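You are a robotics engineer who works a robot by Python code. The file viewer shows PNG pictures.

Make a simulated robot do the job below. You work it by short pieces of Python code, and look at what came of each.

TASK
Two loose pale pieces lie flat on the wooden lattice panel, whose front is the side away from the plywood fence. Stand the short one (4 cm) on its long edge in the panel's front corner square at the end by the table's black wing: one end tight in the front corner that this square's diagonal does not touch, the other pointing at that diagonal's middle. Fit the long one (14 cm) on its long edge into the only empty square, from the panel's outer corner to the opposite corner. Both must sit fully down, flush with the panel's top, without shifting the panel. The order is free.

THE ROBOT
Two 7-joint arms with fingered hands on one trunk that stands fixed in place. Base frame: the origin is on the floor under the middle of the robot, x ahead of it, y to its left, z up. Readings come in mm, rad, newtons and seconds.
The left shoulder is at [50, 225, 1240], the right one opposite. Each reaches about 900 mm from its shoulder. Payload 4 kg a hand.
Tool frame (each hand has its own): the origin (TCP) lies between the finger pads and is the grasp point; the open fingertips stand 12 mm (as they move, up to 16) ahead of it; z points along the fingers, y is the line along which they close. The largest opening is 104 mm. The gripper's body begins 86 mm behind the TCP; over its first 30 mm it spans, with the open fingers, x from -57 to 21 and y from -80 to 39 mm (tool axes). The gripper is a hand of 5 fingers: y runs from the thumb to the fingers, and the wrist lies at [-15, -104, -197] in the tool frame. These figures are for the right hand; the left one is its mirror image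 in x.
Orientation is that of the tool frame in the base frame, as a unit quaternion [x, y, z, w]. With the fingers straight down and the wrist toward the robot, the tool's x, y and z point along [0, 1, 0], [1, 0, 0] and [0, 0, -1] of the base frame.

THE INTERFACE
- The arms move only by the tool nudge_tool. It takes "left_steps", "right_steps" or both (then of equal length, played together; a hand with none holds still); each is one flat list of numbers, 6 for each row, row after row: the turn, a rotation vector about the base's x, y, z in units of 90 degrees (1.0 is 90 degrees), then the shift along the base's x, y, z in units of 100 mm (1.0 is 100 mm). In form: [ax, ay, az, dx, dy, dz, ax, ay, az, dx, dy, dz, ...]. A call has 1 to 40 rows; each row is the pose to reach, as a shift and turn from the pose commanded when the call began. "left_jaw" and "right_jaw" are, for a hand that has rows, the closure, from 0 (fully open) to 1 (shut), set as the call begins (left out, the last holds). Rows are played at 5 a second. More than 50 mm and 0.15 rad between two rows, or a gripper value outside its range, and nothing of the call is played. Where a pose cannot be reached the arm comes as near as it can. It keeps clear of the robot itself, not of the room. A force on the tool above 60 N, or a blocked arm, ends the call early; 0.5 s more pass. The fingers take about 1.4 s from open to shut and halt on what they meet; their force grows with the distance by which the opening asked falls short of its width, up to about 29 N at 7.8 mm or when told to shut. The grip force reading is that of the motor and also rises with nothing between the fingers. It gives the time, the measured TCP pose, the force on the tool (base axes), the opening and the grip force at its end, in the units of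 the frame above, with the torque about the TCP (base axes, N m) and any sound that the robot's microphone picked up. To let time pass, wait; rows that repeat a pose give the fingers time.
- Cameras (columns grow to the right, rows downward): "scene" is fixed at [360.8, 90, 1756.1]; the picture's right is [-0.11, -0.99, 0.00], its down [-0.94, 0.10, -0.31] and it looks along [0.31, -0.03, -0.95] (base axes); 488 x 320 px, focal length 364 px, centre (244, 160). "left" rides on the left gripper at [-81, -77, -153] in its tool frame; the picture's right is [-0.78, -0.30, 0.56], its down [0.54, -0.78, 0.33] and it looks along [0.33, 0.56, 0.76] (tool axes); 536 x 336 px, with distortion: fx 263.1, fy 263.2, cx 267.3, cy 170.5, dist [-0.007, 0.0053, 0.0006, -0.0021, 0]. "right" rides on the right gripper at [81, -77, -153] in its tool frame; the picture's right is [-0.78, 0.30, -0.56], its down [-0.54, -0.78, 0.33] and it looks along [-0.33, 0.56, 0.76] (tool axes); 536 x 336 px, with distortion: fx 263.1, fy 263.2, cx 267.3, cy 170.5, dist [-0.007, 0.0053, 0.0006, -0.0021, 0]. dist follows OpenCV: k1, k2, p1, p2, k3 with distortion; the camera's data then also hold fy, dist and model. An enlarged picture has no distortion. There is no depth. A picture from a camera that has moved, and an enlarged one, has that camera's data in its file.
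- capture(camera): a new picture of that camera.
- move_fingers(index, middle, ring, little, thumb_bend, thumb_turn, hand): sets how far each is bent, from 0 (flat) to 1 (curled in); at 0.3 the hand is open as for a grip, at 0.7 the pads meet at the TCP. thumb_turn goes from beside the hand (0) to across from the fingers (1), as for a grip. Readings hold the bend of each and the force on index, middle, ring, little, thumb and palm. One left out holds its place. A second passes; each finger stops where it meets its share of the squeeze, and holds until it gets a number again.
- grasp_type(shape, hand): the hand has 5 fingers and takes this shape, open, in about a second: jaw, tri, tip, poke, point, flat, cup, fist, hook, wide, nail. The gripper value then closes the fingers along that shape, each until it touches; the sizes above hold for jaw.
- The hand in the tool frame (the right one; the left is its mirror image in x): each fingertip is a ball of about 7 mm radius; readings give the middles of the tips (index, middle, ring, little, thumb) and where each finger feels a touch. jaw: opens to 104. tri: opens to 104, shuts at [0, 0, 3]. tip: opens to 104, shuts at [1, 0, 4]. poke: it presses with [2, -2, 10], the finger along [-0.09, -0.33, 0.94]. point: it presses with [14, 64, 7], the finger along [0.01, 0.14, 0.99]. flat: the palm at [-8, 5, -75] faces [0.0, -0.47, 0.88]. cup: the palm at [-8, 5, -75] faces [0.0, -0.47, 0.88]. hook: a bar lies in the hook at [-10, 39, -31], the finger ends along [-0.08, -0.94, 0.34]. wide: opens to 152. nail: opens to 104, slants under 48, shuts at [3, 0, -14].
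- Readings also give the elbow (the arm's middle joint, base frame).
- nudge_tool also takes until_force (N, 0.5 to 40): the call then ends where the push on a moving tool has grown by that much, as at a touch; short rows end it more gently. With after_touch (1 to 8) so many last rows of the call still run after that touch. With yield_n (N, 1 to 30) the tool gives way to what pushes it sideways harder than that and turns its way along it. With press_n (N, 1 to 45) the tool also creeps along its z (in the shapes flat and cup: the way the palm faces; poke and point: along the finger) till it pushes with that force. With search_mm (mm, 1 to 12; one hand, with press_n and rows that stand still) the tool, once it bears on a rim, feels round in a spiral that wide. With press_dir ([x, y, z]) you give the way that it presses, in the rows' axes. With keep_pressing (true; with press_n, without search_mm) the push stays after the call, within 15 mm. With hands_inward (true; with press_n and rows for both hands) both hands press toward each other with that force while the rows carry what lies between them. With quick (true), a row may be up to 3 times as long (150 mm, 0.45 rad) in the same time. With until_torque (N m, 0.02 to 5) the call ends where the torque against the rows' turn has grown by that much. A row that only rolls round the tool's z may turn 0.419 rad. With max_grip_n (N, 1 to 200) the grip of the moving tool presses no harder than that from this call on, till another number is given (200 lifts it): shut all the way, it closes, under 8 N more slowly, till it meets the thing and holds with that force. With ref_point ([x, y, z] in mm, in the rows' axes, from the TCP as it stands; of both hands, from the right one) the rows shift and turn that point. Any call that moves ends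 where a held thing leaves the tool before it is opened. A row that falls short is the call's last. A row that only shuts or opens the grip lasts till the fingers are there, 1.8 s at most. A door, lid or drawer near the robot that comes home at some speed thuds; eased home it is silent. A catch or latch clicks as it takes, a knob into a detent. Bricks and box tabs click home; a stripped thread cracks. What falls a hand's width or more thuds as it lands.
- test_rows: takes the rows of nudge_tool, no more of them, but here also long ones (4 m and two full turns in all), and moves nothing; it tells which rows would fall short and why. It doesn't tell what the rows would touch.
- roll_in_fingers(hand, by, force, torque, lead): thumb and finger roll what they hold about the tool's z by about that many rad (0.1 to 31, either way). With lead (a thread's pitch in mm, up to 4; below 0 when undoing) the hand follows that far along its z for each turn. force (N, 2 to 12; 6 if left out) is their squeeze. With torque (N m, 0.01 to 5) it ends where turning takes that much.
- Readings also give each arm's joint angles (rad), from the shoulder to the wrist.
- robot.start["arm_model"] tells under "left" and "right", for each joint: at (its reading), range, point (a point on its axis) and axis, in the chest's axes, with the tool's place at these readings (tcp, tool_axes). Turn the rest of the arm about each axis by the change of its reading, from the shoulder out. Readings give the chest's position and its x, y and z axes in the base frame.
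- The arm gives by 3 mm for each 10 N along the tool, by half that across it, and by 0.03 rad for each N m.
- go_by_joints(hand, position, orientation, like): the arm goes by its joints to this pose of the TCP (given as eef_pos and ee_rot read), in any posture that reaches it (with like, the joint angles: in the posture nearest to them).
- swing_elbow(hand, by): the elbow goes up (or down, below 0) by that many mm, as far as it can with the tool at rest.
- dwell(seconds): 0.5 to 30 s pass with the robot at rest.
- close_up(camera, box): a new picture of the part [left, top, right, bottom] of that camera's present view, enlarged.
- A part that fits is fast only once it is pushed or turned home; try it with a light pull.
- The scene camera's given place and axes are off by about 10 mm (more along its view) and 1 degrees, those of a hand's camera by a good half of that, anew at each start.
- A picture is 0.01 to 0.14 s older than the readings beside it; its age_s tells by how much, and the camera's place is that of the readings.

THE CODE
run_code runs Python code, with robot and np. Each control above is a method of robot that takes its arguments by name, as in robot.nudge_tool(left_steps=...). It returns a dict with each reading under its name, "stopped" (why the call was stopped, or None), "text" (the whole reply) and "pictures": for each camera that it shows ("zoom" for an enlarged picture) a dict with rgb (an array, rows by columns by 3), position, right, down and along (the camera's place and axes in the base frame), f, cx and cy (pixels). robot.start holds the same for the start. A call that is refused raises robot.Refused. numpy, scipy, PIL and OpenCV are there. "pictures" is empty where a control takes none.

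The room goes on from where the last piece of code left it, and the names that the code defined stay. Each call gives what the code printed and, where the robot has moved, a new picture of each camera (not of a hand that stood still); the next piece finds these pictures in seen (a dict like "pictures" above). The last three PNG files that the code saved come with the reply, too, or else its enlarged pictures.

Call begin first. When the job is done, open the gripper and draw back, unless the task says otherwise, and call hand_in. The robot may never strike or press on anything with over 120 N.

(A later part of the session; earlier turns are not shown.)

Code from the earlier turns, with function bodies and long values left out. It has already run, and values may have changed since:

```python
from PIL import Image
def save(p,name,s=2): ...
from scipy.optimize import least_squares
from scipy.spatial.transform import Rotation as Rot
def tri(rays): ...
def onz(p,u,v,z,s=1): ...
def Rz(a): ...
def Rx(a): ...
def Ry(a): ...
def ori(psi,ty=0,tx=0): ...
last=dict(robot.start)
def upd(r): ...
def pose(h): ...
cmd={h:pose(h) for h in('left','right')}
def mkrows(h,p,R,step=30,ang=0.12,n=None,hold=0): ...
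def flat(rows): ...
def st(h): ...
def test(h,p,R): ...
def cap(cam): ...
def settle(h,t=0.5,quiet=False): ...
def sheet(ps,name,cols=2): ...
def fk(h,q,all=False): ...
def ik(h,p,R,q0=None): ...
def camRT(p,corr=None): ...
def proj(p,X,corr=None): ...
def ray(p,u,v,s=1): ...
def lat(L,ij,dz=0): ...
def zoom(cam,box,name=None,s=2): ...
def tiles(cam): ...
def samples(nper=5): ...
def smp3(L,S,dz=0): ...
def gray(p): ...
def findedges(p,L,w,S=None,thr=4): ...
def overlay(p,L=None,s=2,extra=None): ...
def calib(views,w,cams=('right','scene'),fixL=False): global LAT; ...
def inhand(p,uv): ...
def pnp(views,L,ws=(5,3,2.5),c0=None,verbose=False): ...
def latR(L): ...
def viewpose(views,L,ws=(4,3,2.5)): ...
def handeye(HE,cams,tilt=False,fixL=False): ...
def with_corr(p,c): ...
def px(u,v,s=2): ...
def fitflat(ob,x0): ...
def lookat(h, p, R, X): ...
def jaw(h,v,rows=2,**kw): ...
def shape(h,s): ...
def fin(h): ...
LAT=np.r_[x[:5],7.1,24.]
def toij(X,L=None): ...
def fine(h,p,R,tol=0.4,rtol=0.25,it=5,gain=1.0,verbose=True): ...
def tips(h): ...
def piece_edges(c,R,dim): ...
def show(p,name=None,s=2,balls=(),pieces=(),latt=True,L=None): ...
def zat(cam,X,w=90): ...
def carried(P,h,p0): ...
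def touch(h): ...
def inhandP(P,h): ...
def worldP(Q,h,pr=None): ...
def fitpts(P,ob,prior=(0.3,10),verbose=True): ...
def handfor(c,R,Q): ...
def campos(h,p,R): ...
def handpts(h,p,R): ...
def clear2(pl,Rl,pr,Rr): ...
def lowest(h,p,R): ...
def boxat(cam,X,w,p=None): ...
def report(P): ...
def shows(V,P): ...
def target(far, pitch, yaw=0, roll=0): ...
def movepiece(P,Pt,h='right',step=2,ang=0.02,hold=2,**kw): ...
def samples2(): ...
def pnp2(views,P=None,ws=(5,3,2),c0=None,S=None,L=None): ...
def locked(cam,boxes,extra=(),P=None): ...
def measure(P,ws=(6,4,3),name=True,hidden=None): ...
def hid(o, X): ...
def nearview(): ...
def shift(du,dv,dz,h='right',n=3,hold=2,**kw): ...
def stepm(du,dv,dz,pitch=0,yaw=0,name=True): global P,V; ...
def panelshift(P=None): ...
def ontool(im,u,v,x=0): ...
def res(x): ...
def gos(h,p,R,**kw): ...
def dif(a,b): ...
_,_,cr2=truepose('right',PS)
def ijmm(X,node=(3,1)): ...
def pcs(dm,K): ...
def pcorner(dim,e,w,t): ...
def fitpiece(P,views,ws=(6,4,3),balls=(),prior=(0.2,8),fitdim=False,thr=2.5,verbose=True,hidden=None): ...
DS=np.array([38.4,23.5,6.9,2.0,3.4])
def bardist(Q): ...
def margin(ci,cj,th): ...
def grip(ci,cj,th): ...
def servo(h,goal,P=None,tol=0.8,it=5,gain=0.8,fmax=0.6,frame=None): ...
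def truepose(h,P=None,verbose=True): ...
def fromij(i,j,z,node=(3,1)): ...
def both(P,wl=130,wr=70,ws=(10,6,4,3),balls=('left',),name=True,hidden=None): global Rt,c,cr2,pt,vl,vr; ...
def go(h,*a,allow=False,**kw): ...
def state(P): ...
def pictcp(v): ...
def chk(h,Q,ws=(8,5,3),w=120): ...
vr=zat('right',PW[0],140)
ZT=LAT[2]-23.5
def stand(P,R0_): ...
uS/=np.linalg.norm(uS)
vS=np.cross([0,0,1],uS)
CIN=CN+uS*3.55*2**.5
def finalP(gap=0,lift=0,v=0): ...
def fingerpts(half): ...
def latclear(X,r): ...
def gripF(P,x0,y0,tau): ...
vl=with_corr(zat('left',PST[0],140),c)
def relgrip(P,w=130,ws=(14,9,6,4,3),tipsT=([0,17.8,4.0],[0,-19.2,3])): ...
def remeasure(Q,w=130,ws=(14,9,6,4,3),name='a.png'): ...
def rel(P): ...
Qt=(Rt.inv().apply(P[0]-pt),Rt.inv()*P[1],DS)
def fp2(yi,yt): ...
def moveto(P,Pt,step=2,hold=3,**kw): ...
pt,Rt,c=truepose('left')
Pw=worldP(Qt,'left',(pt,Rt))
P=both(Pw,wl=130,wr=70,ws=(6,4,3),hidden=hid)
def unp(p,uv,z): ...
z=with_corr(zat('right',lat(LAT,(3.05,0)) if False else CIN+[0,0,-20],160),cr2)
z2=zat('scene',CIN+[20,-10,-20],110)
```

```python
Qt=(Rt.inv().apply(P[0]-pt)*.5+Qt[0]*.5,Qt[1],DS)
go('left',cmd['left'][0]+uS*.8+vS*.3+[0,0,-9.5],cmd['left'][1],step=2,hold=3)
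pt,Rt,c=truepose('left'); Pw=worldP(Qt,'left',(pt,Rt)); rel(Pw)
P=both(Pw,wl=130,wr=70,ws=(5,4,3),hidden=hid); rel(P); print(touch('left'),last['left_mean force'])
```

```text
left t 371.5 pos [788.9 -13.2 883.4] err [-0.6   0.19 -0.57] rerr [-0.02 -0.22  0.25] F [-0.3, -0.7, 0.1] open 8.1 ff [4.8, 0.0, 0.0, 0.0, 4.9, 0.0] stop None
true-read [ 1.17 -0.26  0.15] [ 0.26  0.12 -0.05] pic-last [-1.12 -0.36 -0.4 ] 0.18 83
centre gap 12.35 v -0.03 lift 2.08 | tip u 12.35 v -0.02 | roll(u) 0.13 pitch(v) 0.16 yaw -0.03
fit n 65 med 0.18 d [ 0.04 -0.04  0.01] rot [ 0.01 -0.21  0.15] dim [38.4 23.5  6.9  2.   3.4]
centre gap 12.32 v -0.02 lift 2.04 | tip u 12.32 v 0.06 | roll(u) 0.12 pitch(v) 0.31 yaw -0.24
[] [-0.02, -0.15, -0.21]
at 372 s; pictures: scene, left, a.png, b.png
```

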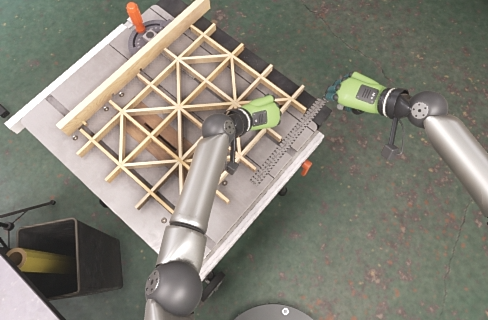

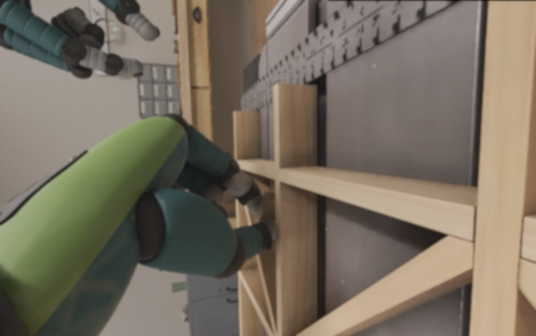

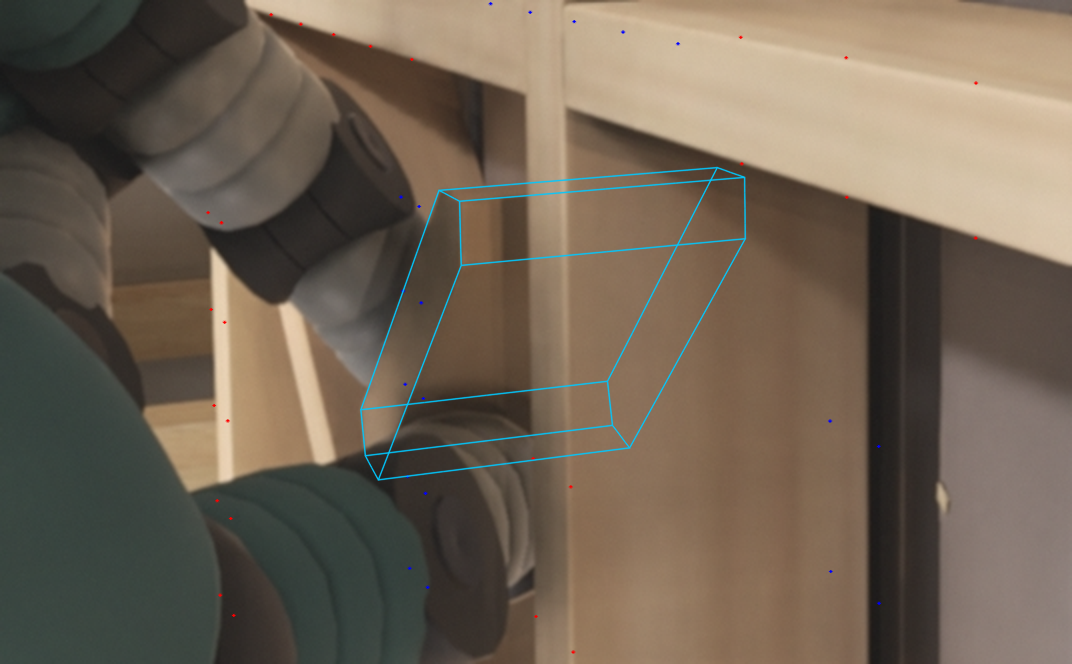

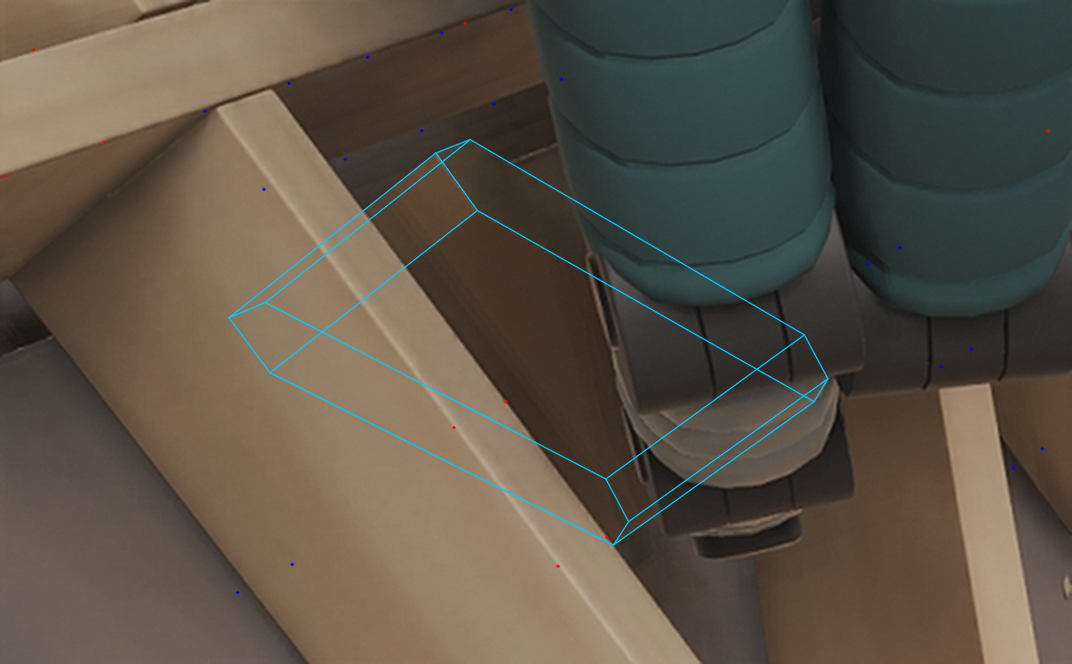

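```python
go('left',cmd['left'][0]+[0,0,-1.9],cmd['left'][1],step=1,hold=4)
print(last['left_mean force'],last['left_touch'])
pt,Rt,c=truepose('left'); Pw=worldP(Qt,'left',(pt,Rt)); rel(Pw)
P=both(Pw,wl=130,wr=70,ws=(5,4,3),hidden=hid); rel(P)
```

```text
left t 372.8 pos [788.8 -12.5 881.5] err [-0.7   0.89 -0.57] rerr [-0.02 -0.22  0.25] F [-0.1, 0.5, 0.4] open 8.1 ff [4.8, 0.0, 0.1, 0.1, 4.8, 0.1] stop None
[-0.16, -0.14, 0.1] [[-0.2, 4.9, 3.2], None, None, None, [-0.8, -2.1, 2.9]]
true-read [-0.46 -0.57  0.64] [0.22 0.13 0.  ] pic-last [ 0.7  -0.43 -0.76] 0.16 80
centre gap 12.43 v 0.29 lift 0.31 | tip u 12.43 v 0.31 | roll(u) 0.09 pitch(v) 0.15 yaw -0.04
fit n 59 med 0.15 d [ 0.1  -0.07 -0.25] rot [ 0.42 -1.14  0.41] dim [38.4 23.5  6.9  2.   3.4]
centre gap 12.33 v 0.05 lift 0.24 | tip u 12.33 v 0.44 | roll(u) -0.32 pitch(v) 0.57 yaw -1.17
at 373 s; pictures: scene, a.png, b.png
```

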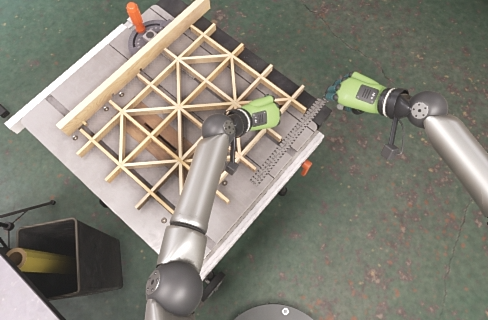

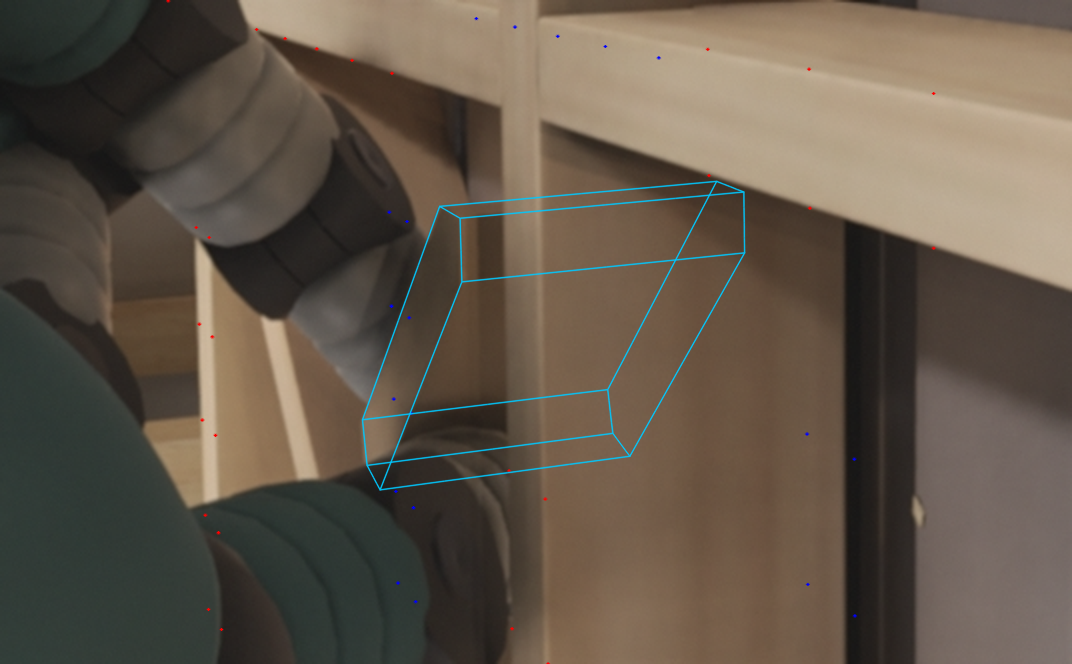

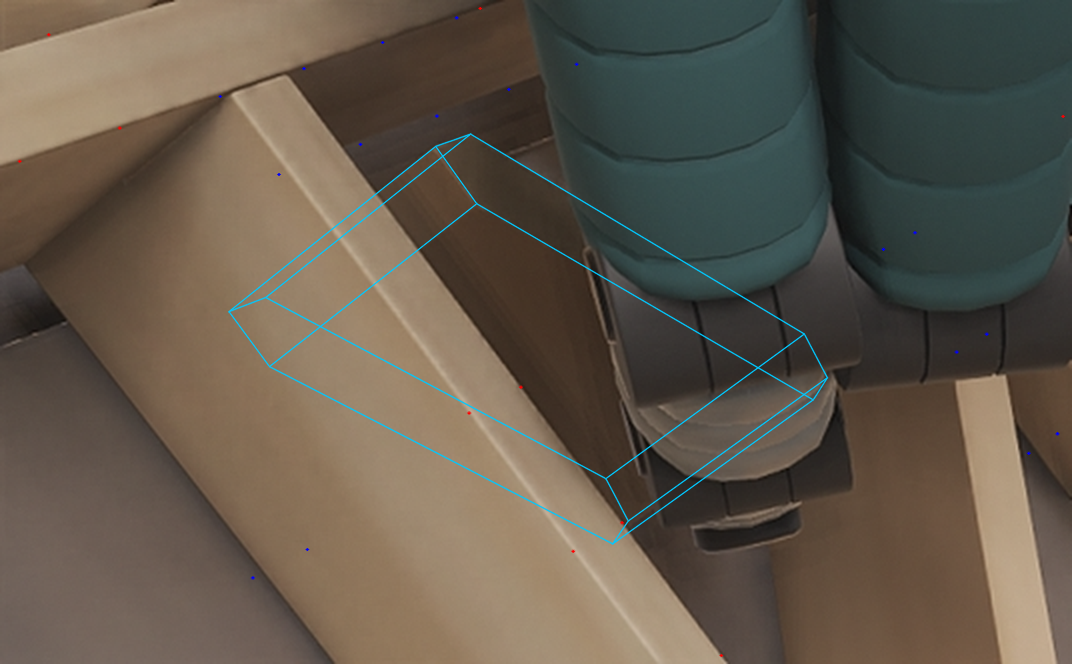

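```python
go('left',cmd['left'][0]+[0,0,-.4],cmd['left'][1],step=1,hold=3)
print(last['left_mean force'])
vl0=zat('left',P[0],130)
go('left',cmd['left'][0]-vS*1.3,cmd['left'][1],step=2,hold=5,jaw=0.90)
print(last['left_mean force'],last['left_touch'],last['left_fingertips'],last['left_bend'])
P=both(finalP(12.3,0,.2),wl=130,wr=70,ws=(6,4,3),hidden=hid); rel(P)
T=np.array(last['left_fingertips'])[[0,4]]
print(P[1].inv().apply(pt+Rt.apply(T)-P[0]))
show(vl,'a.png',latt=False); show(vr,'b.png',latt=False)
```

```text
left t 373.7 pos [788.8 -12.5 881.5] err [-0.7   0.89 -0.17] rerr [-0.02 -0.22  0.25] F [1.1, -0.2, 0.8] open 8.1 ff [4.9, 0.0, 0.0, 0.1, 4.9, 0.0] stop None
[0.17, -0.08, -0.17]
left t 375.4 pos [789.2 -14.4 881.8] err [-0.26  0.29  0.13] rerr [-0.02 -0.22  0.25] F [-0.8, -0.3, 0.2] open 10.6 ff [0.6, 0.0, 0.0, 0.0, 0.6, 0.0] stop None
[0.13, -0.35, 0.01] [[-1.0, 5.3, 3.1], None, None, None, [-1.1, -1.6, 2.9]] [[-1.5, 11.0, 3.3], [8.0, -1.7, -57.8], [25.2, -4.4, -65.2], [36.5, -6.1, -69.5], [-0.8, -8.8, 2.1]] [0.66, 1.0, 1.0, 1.0, 0.67, 1.0]
fit n 61 med 0.19 d [ 0.01  0.35 -1.11] rot [ 3.16 -2.16 -0.07] dim [38.4 23.5  6.9  2.   3.4]
centre gap 12.29 v -0.91 lift 0.35 | tip u 12.30 v -0.19 | roll(u) -3.16 pitch(v) -0.07 yaw -2.16
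[[-11.71   6.68  -8.85]
 [-11.26   8.03  10.95]]
at 376 s; pictures: scene, left, a.png, b.png
```

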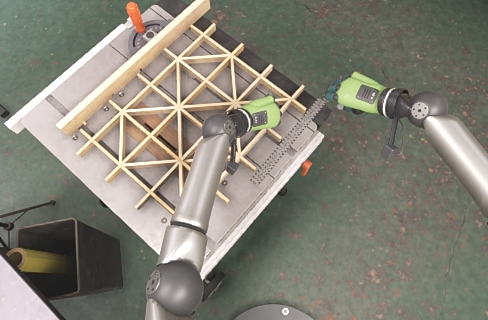

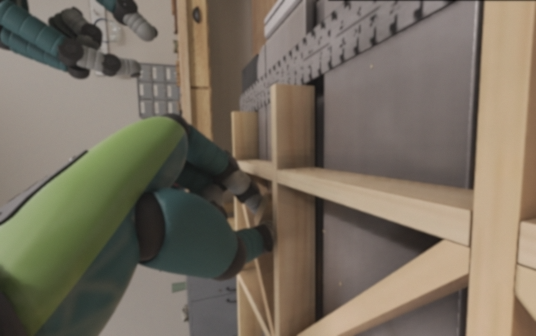

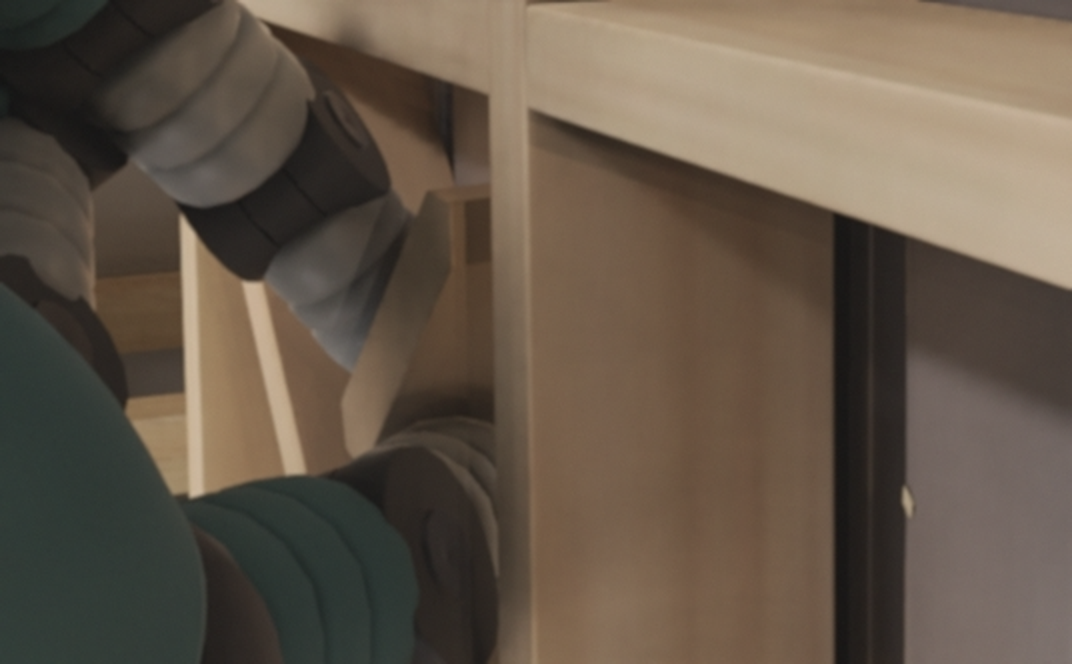

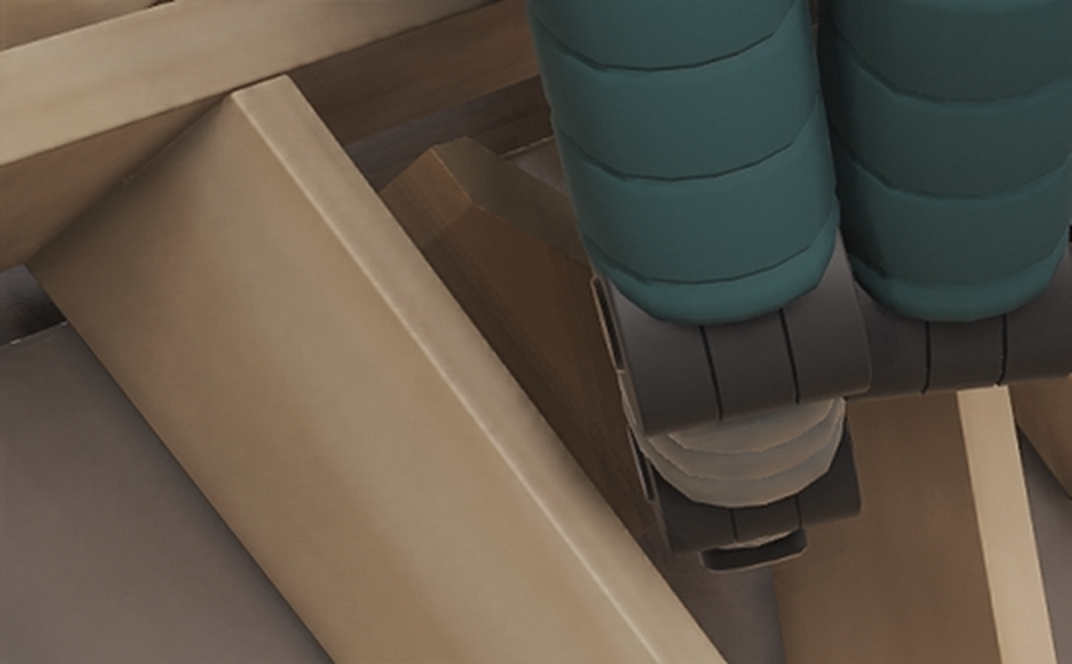

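```python
go('left',cmd['left'][0]+vS*1.0,cmd['left'][1],step=2,hold=2)
go('left',cmd['left'][0],cmd['left'][1],step=2,hold=4,jaw=0.868)
print(last['left_mean force'],last.get('left_touch'),last['left_fingertips'],last['left_bend'])
P=both(finalP(12.3,0,0),wl=130,wr=70,ws=(6,4,3),hidden=hid); rel(P)
T=np.array(last['left_fingertips'])[[0,4]]
print(P[1].inv().apply(pt+Rt.apply(T)-P[0]))
show(vl,'a.png',latt=False); show(vr,'b.png',latt=False)
```

```text
left t 376.4 pos [789.3 -14.4 881.8] err [-0.19 -0.71  0.13] rerr [-0.02 -0.22  0.25] F [-0.2, -0.4, -0.1] open 10.6 ff [0.8, 0.1, 0.1, 0.0, 0.8, 0.0] stop None
left t 377.9 pos [789.3 -14.4 881.8] err [-0.19 -0.71  0.13] rerr [-0.02 -0.22  0.25] F [-0.4, 0.6, -0.3] open 11.7 ff [0.0, 0.0, 0.0, 0.0, 0.0, 0.0] stop None
[0.11, -0.13, 0.05] [[-0.7, 5.0, 2.3], None, None, None, [-1.3, -2.2, 3.7]] [[0.6, 13.0, 4.8], [9.1, -4.7, -48.1], [25.4, -7.2, -56.4], [36.4, -8.7, -62.5], [-0.2, -14.8, 3.0]] [0.64, 0.94, 0.95, 0.97, 0.65, 1.0]
fit n 82 med 0.21 d [-0.06  0.06  0.04] rot [ 0.79 -1.33  0.44] dim [38.4 23.5  6.9  2.   3.4]
centre gap 12.36 v 0.04 lift 0.06 | tip u 12.37 v 0.48 | roll(u) -0.79 pitch(v) 0.44 yaw -1.33
[[-13.92   7.84 -11.56]
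 [-12.26   7.5   16.26]]
at 378 s; pictures: scene, a.png, b.png
```

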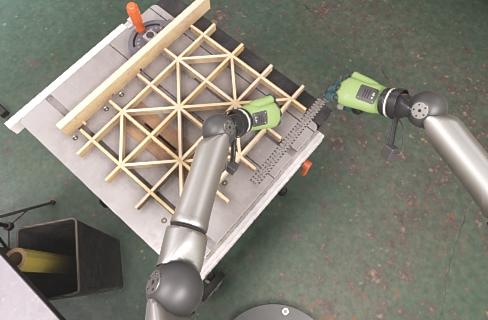

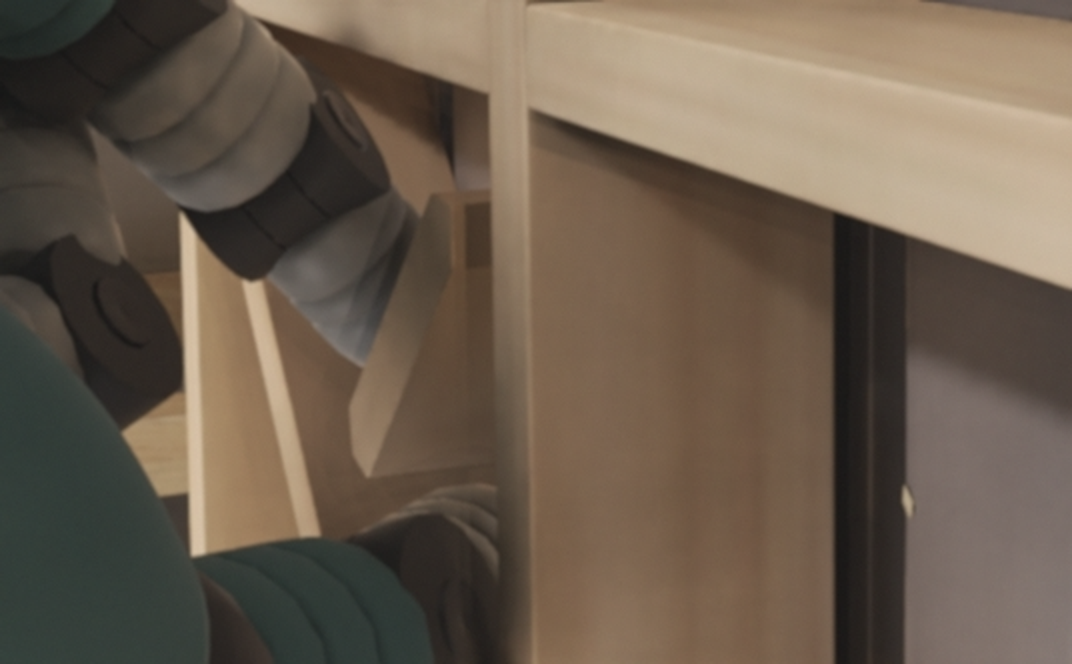

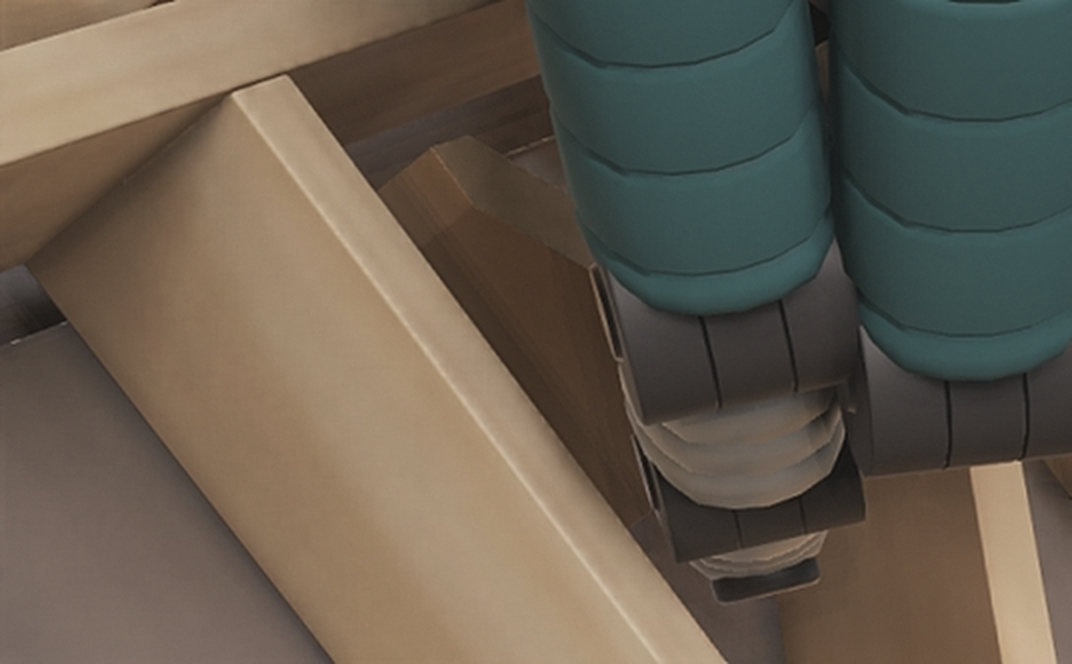

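```python
go('left',cmd['left'][0]+[0,0,8],cmd['left'][1],step=2,hold=0)
print(last['left_finger forces'])
go('left',cmd['left'][0]+[0,0,45],cmd['left'][1],step=6,hold=3)
P=both(finalP(12.3,0,0),wl=110,wr=70,ws=(6,4,3),hidden=hid); rel(P); PS1=P
```

```text
left t 379.1 pos [790.5 -14.  888.5] err [ 1.01 -0.31 -1.17] rerr [-0.02 -0.22  0.25] F [-0.8, 0.3, -0.3] open 11.8 ff [0.0, 0.0, 0.1, 0.0, 0.1, 0.1] stop None
[0.0, 0.0, 0.1, 0.0, 0.1, 0.1]
left t 381.3 pos [788.4 -13.6 933.8] err [-1.09  0.09 -0.87] rerr [-0.02 -0.22  0.25] F [-0.3, -0.2, -0.5] open 11.8 ff [0.0, 0.1, 0.1, 0.1, 0.1, 0.0] stop None
fit n 156 med 0.23 d [0.13 0.1  0.15] rot [ 0.06 -0.99  0.02] dim [38.4 23.5  6.9  2.   3.4]
centre gap 12.17 v 0.15 lift 0.10 | tip u 12.17 v 0.48 | roll(u) -0.06 pitch(v) 0.02 yaw -0.99
at 381 s; pictures: scene, left, a.png, b.png
```

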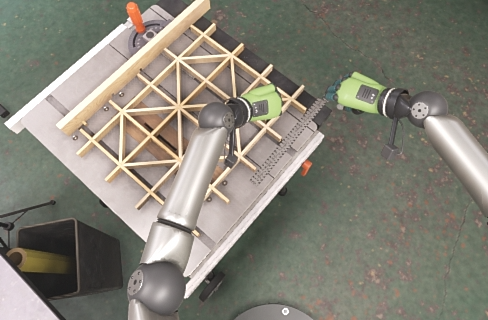

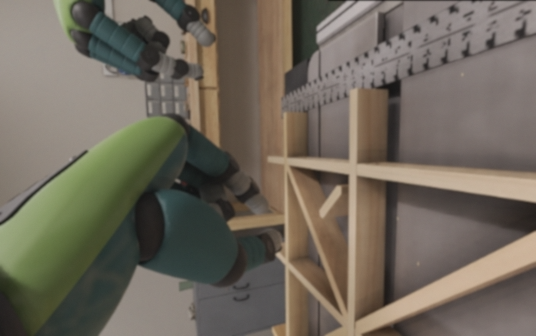

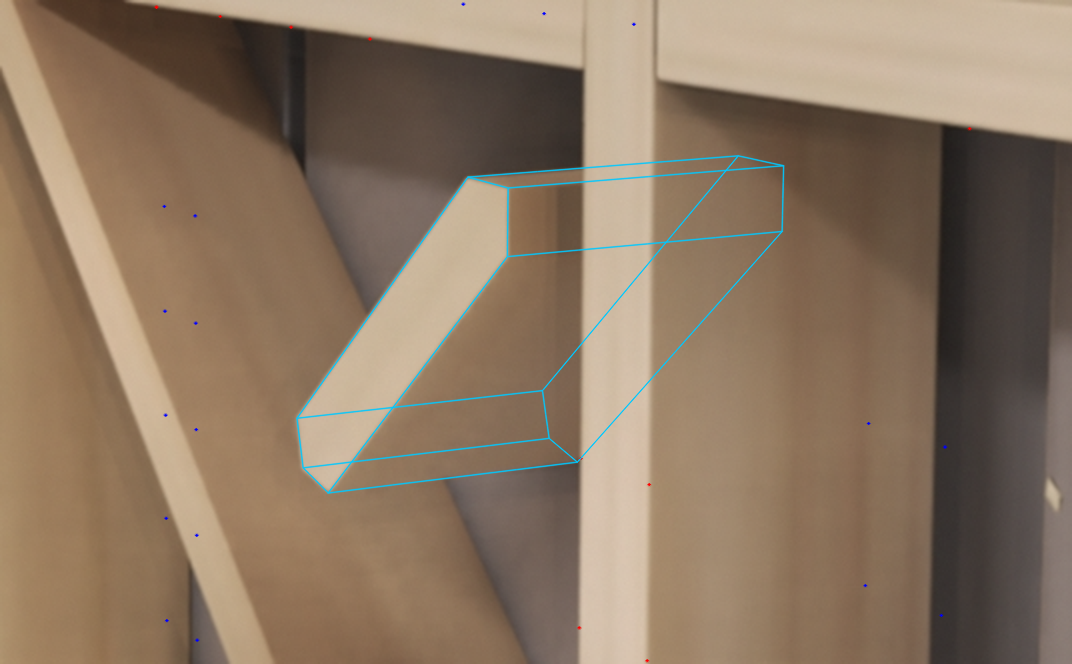

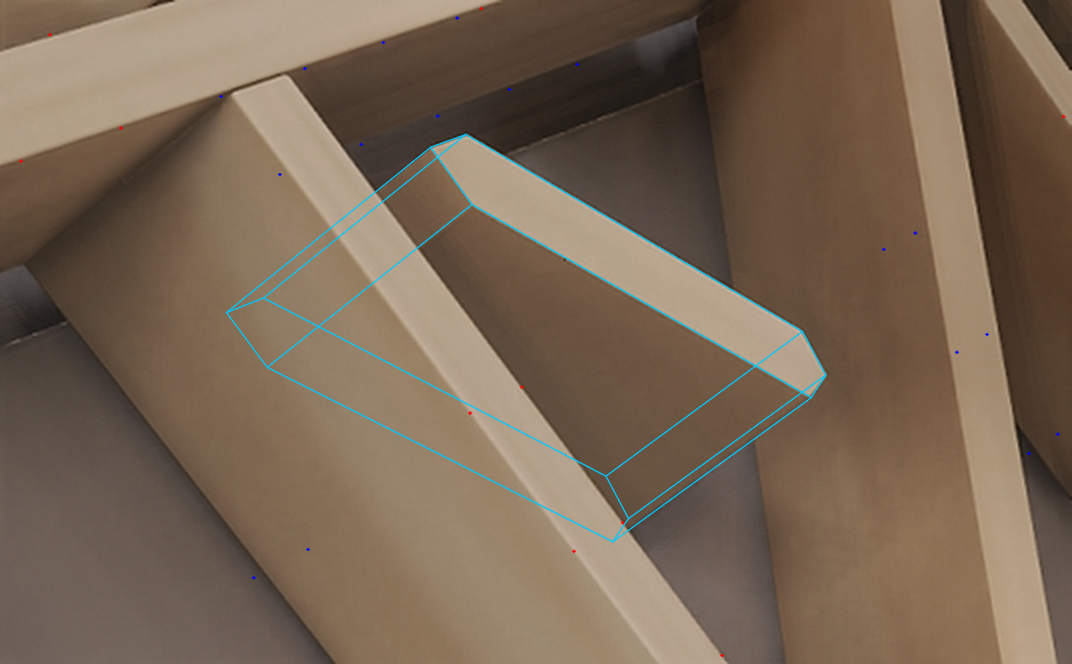

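```python
IT=np.array([0.3,43.7,3.3])
def pushpose(u,h,v=0,tx=-5,psi=-1.66,ty=0):
    R=ori(psi,ty,tx); return CIN+uS*u+vS*v+[0,0,h]-R.apply(IT),R
pr_,Rr_=pose('right')
for tx in (-10,-5,0,5,10):
    p_,R_=pushpose(57,3,tx=tx); p2,_=pushpose(57,30,tx=tx)
    th=p_+R_.apply([0,-45,2.5])-CIN
    print(tx,p_,'z',R_.apply([0,0,1]),'thumb u,z',round(th@uS,1),round(th[2],1),'wd',round(np.linalg.norm(p_+R_.apply([15,-104,-197])-[50,225,1240])),'clr',round(clear2(p_,R_,pr_,Rr_)),'cam',p_+R_.apply([-81,-77,-153]),lookat('left',p_,R_,PS1[0])[0],test('left',p_,R_)[:60].replace('\n',' '))
print(vr['position'])
```

```text
-10 [759.28 -14.69 881.87] z [ 0.17 -0.01 -0.98] thumb u,z -30.5 -11.6 wd 641 clr 57 cam [ 654.58  -92.69 1019.17] [269.2  203.79] every row is in reach left fingertips at the last pose, as n
-5 [759.07 -14.69 885.68] z [ 0.09 -0.   -1.  ] thumb u,z -31.4 -3.9 wd 651 clr 46 cam [ 666.72  -93.04 1031.39] [270.49 203.44] every row is in reach left fingertips at the last pose, as n
0 [759.19 -14.69 889.51] z [ 0.  0. -1.] thumb u,z -31.7 3.8 wd 663 clr 36 cam [ 679.87  -93.43 1042.51] [271.62 202.86] every row is in reach left fingertips at the last pose, as n
5 [759.64 -14.7  893.3 ] z [-0.09  0.   -1.  ] thumb u,z -31.3 11.5 wd 677 clr 28 cam [ 693.95  -93.83 1052.43] [272.56 202.04] every row is in reach left fingertips at the last pose, as n
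10 [760.42 -14.73 897.04] z [-0.17  0.01 -0.98] thumb u,z -30.2 19.2 wd 693 clr 22 cam [ 708.84  -94.27 1061.09] [273.33 201.02] left hand would fall short: row 13 (row 13: the arm is stret
[ 596.71 -226.02 1055.11]
at 381 s; pictures: scene
```

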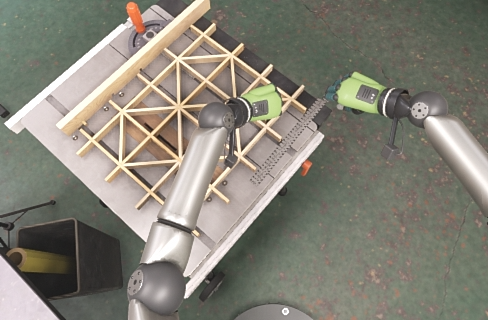

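```python
p_,R_=pushpose(57.5,45,tx=-1)
# check the way
from scipy.spatial.transform import Slerp
p0,Ra=cmd['left']; pa=np.array([770,-12,955.])
sl=Slerp([0,1],Rot.concatenate([Ra,R_]))
print([ (round(clear2(pa+(p_-pa)*f,sl(f),pr_,Rr_)),round(lowest('left',pa+(p_-pa)*f,sl(f)))) for f in np.linspace(0,1,8)])
gos('left',pa,Ra,step=12,hold=0)
gos('left',p_+[0,0,8],R_,step=15,ang=.1,hold=2)
jaw('left',0.28,rows=6)
print(last['left_fingertips'])
go('left',pushpose(57.5,20,tx=-1)[0],R_,step=6,hold=3)
pt,Rt,c=truepose('left'); _,_,cr2=truepose('right')
vl=with_corr(zat('left',CIN+uS*45+[0,0,8],110),c); vr=with_corr(zat('right',CIN+uS*45+[0,0,8],85),cr2)
show(vl,'a.png',pieces=[PS1],balls=['left']); show(vr,'b.png',pieces=[PS1],balls=['left'])
print(last['left_fingertips'])
```

```text
[(53, 941), (50, 936), (49, 931), (54, 927), (59, 924), (66, 921), (64, 919), (41, 917)]
left t 382.3 pos [767.7 -12.6 952.9] err [-2.3 -0.6 -2.1] rerr [ 0.13 -0.22  0.18] F [-0.8, 0.2, -0.9] open 11.8 ff [0.0, 0.1, 0.0, 0.0, 0.0, 0.0] stop None
left t 386.4 pos [758.5 -14.5 938.5] err [-1.14  0.2  -0.24] rerr [0.42 0.27 0.13] F [0.1, 0.8, -0.4] open 11.8 ff [0.0, 0.0, 0.0, 0.0, 0.1, 0.0] stop None
[[-0.1, 44.8, 4.1], [9.4, -3.9, -47.8], [24.7, -7.1, -54.5], [36.9, -8.3, -62.1], [-0.3, -46.9, 2.9]]
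left t 390.5 pos [759.7 -15.9 906.1] err [ 0.06 -1.2   0.36] rerr [ 0.34  0.35 -0.12] F [0.0, 0.0, -0.5] open 74.4 ff [0.0, 0.1, 0.0, 0.1, 0.0, 0.1] stop None
true-read [-0.18 -0.14  0.16] [-0.02  0.2  -0.01] pic-last [ 0.27  1.29 -0.87] 0.16 157
true-read [-0.76  0.97 -0.28] [ 0.03 -0.08 -0.05] pic-last [ 1.29 -0.3  -0.67] 0.09 467
[[-0.1, 44.8, 4.1], [9.4, -3.9, -47.8], [24.7, -7.1, -54.5], [36.9, -8.3, -62.1], [-0.3, -46.9, 2.9]]
at 391 s; pictures: scene, left, a.png, b.png
```

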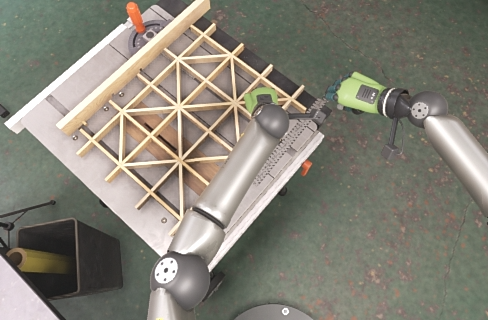

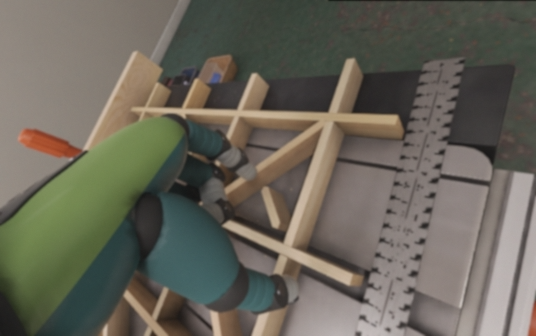

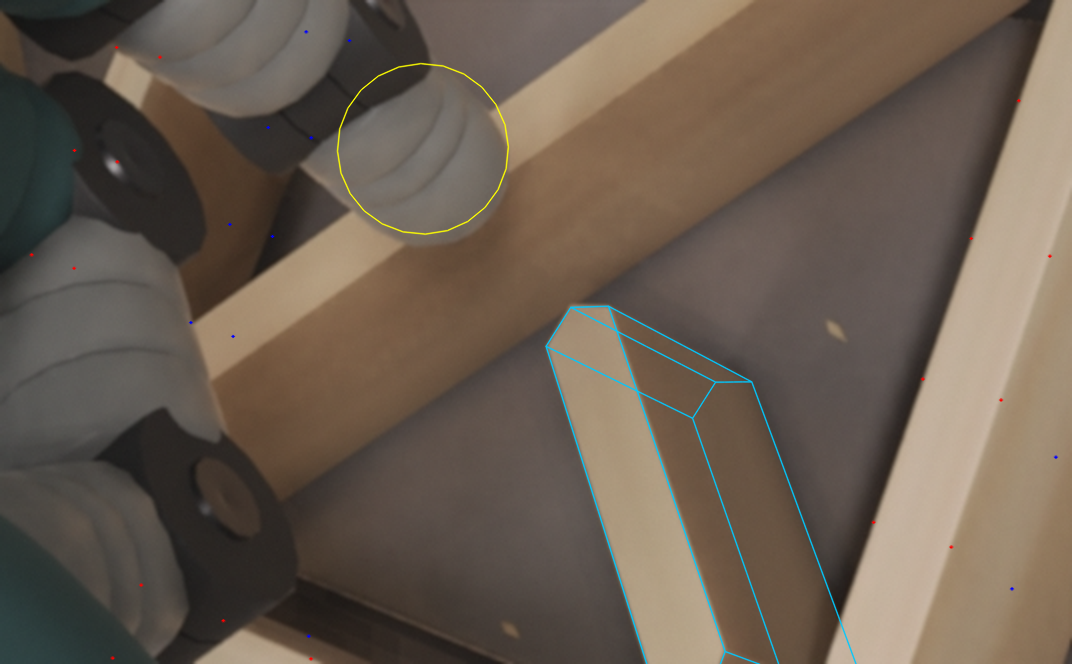

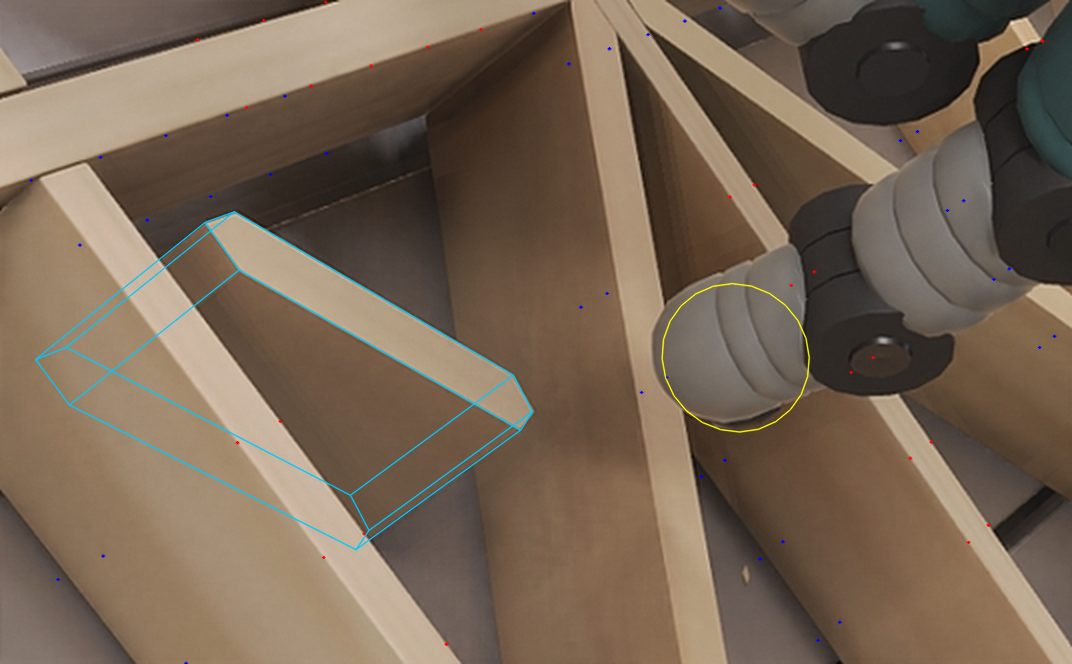

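```python
def rayof(p,uv):
    M,o=camRT(p); X=unp(p,uv,890.); d=X-o; return o,d/np.linalg.norm(d)
L=[(385,235),(410,244),(435,246),(470,236),(498,207),(510,175)]
Rr=[(690,285),(668,305),(653,345),(660,385),(683,410),(720,422)]
rays=[rayof(vl,np.array(q)/2+.25) for q in L]+[rayof(vr,np.array(q)/2+.25) for q in Rr]
X0=pt+Rt.apply(IT)
s=least_squares(lambda x:[np.linalg.norm(np.cross(x[:3]-o,d))-x[3] for o,d in rays],np.r_[X0,7])
B=s.x[:3]; d=B-CIN; print('r',s.x[3],'res',s.fun,'u,v,h',d@uS,d@vS,d[2],'tool',Rt.inv().apply(B-pt))
ITv=Rt.inv().apply(B-pt)
```

```text
r 6.7602251373256514 res [ 0.04 -0.03  0.    0.08 -0.03  0.    0.09 -0.12 -0.14  0.11  0.07 -0.08] u,v,h 57.20809220731398 -1.6094123653515178 19.109095244773584 tool [-1.29 43.27  3.47]
at 391 s; pictures: none, as the robot has not moved
```

```python
ITb=np.array([-1.05,43.3,3.5])
def look2(P,ws=(6,4,3),wl=130,wr=85):
    global pt,Rt,c,cr2,vl,vr
    pt,Rt,c=truepose('left',P,verbose=False); _,_,cr2=truepose('right',P,verbose=False)
    X=P[0]+[0,0,11]
    vl=with_corr(zat('left',X,wl),c); vr=with_corr(zat('right',X,wr),cr2)
    P2=fitpiece(P,[vl,vr],ws=ws,balls=['left'],thr=1.5,hidden=hid); rel(P2)
    d=pt+Rt.apply(ITb)-CIN; rear=P2[0]+P2[1].apply([-19.2,11.75,0])-CIN
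    print('ball u %.2f v %.2f h %.2f | rear u %.2f v %.2f h %.2f | dist %.2f'%(d@uS,d@vS,d[2],rear@uS,rear@vS,rear[2],np.linalg.norm(d-rear)),last['left_finger forces'])
    show(vl,'a.png',pieces=[P2]); show(vr,'b.png',pieces=[P2])
    return P2
go('left',cmd['left'][0]+uS*.7+vS*1.2+[0,0,-11],cmd['left'][1],step=3,hold=3)
P=look2(PS1)
```

```text
left t 392.0 pos [758.5 -14.2 894.4] err [-1.87 -0.68 -0.34] rerr [0.51 0.34 0.04] F [-0.1, -0.7, 0.5] open 74.4 ff [0.0, 0.0, 0.1, 0.0, 0.0, 0.0] stop None
fit n 177 med 0.11 d [ 0.05  0.15 -0.08] rot [-0.45  0.14  0.15] dim [38.4 23.5  6.9  2.   3.4]
centre gap 12.12 v 0.07 lift 0.24 | tip u 12.13 v 0.35 | roll(u) 0.39 pitch(v) 0.17 yaw -0.85
ball u 57.45 v -0.07 h 7.94 | rear u 50.56 v -0.30 h 0.19 | dist 10.38 [0.0, 0.0, 0.1, 0.0, 0.0, 0.0]
at 392 s; pictures: scene, left, a.png, b.png
```

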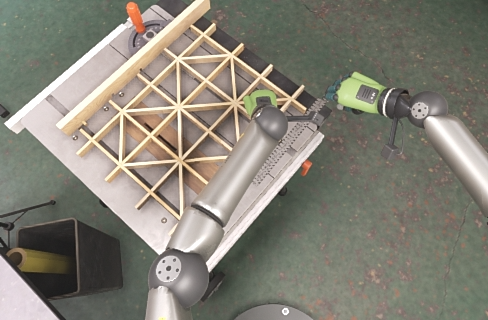

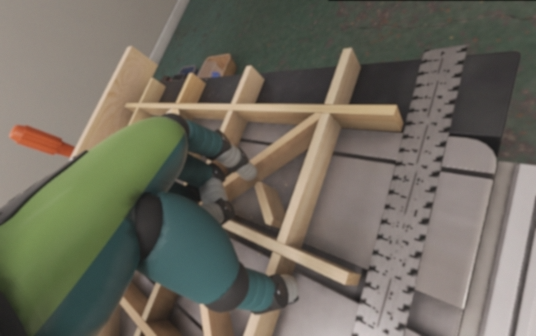

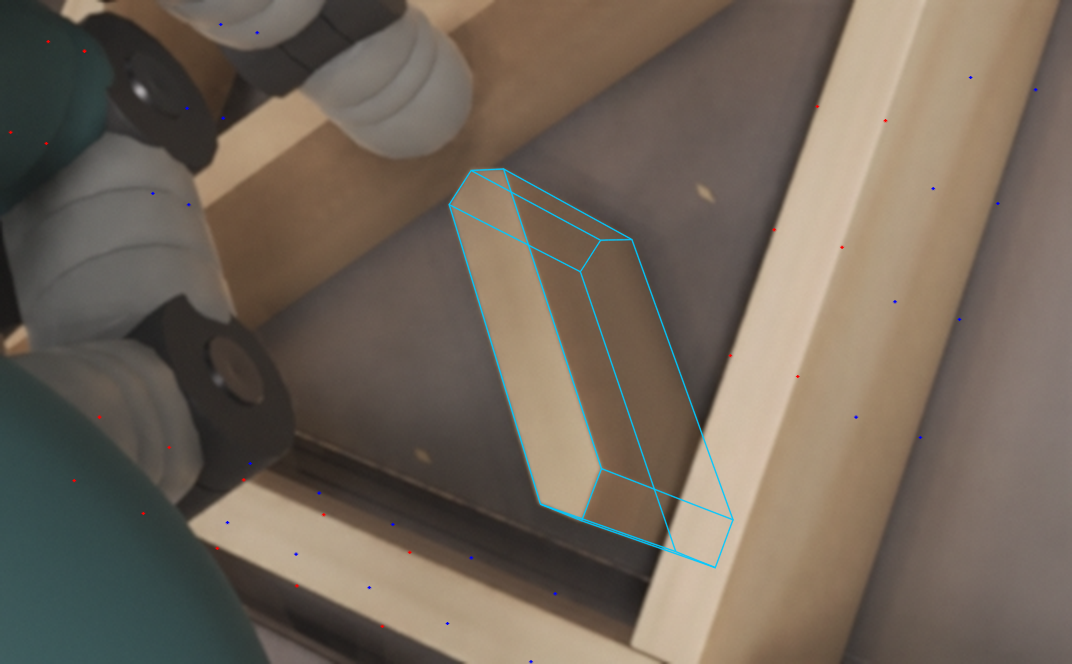

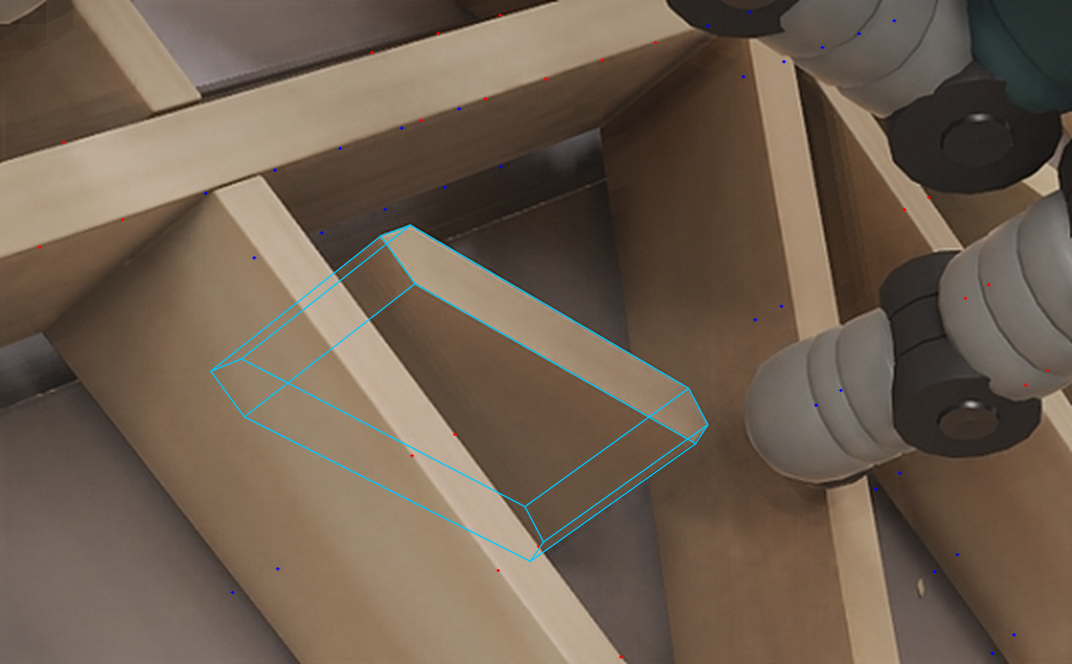

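```python
go('left',cmd['left'][0]+[0,0,-3.8]-uS*.3-vS*.2,cmd['left'][1],step=1,hold=2)
print(last['left_finger forces'])
go('left',cmd['left'][0]+[0,0,-.9]-uS*2.5,cmd['left'][1],step=.7,hold=3)
P=look2(P,ws=(16,10,6,4,3))
```

```text
left t 393.3 pos [759.9 -14.2 890.1] err [-0.17 -0.48 -0.84] rerr [0.51 0.34 0.04] F [0.0, 0.2, -0.3] open 74.4 ff [0.0, 0.1, 0.0, 0.0, 0.1, 0.0] stop None
[0.0, 0.1, 0.0, 0.0, 0.1, 0.0]
left t 394.8 pos [756.9 -13.5 889.9] err [-0.67  0.14 -0.14] rerr [0.51 0.34 0.04] F [-0.3, -0.9, -0.6] open 74.4 ff [0.0, 0.0, 0.0, 0.0, 0.0, 0.0] stop None
fit n 160 med 0.11 d [ 1.78 -0.05 -0.1 ] rot [ 0.06 -0.23  0.01] dim [38.4 23.5  6.9  2.   3.4]
centre gap 10.34 v -0.01 lift 0.20 | tip u 10.35 v 0.35 | roll(u) 0.33 pitch(v) 0.19 yaw -1.08
ball u 54.56 v 0.12 h 3.85 | rear u 48.78 v -0.44 h 0.14 | dist 6.89 [0.0, 0.0, 0.0, 0.0, 0.0, 0.0]
at 395 s; pictures: scene, left, a.png, b.png
```

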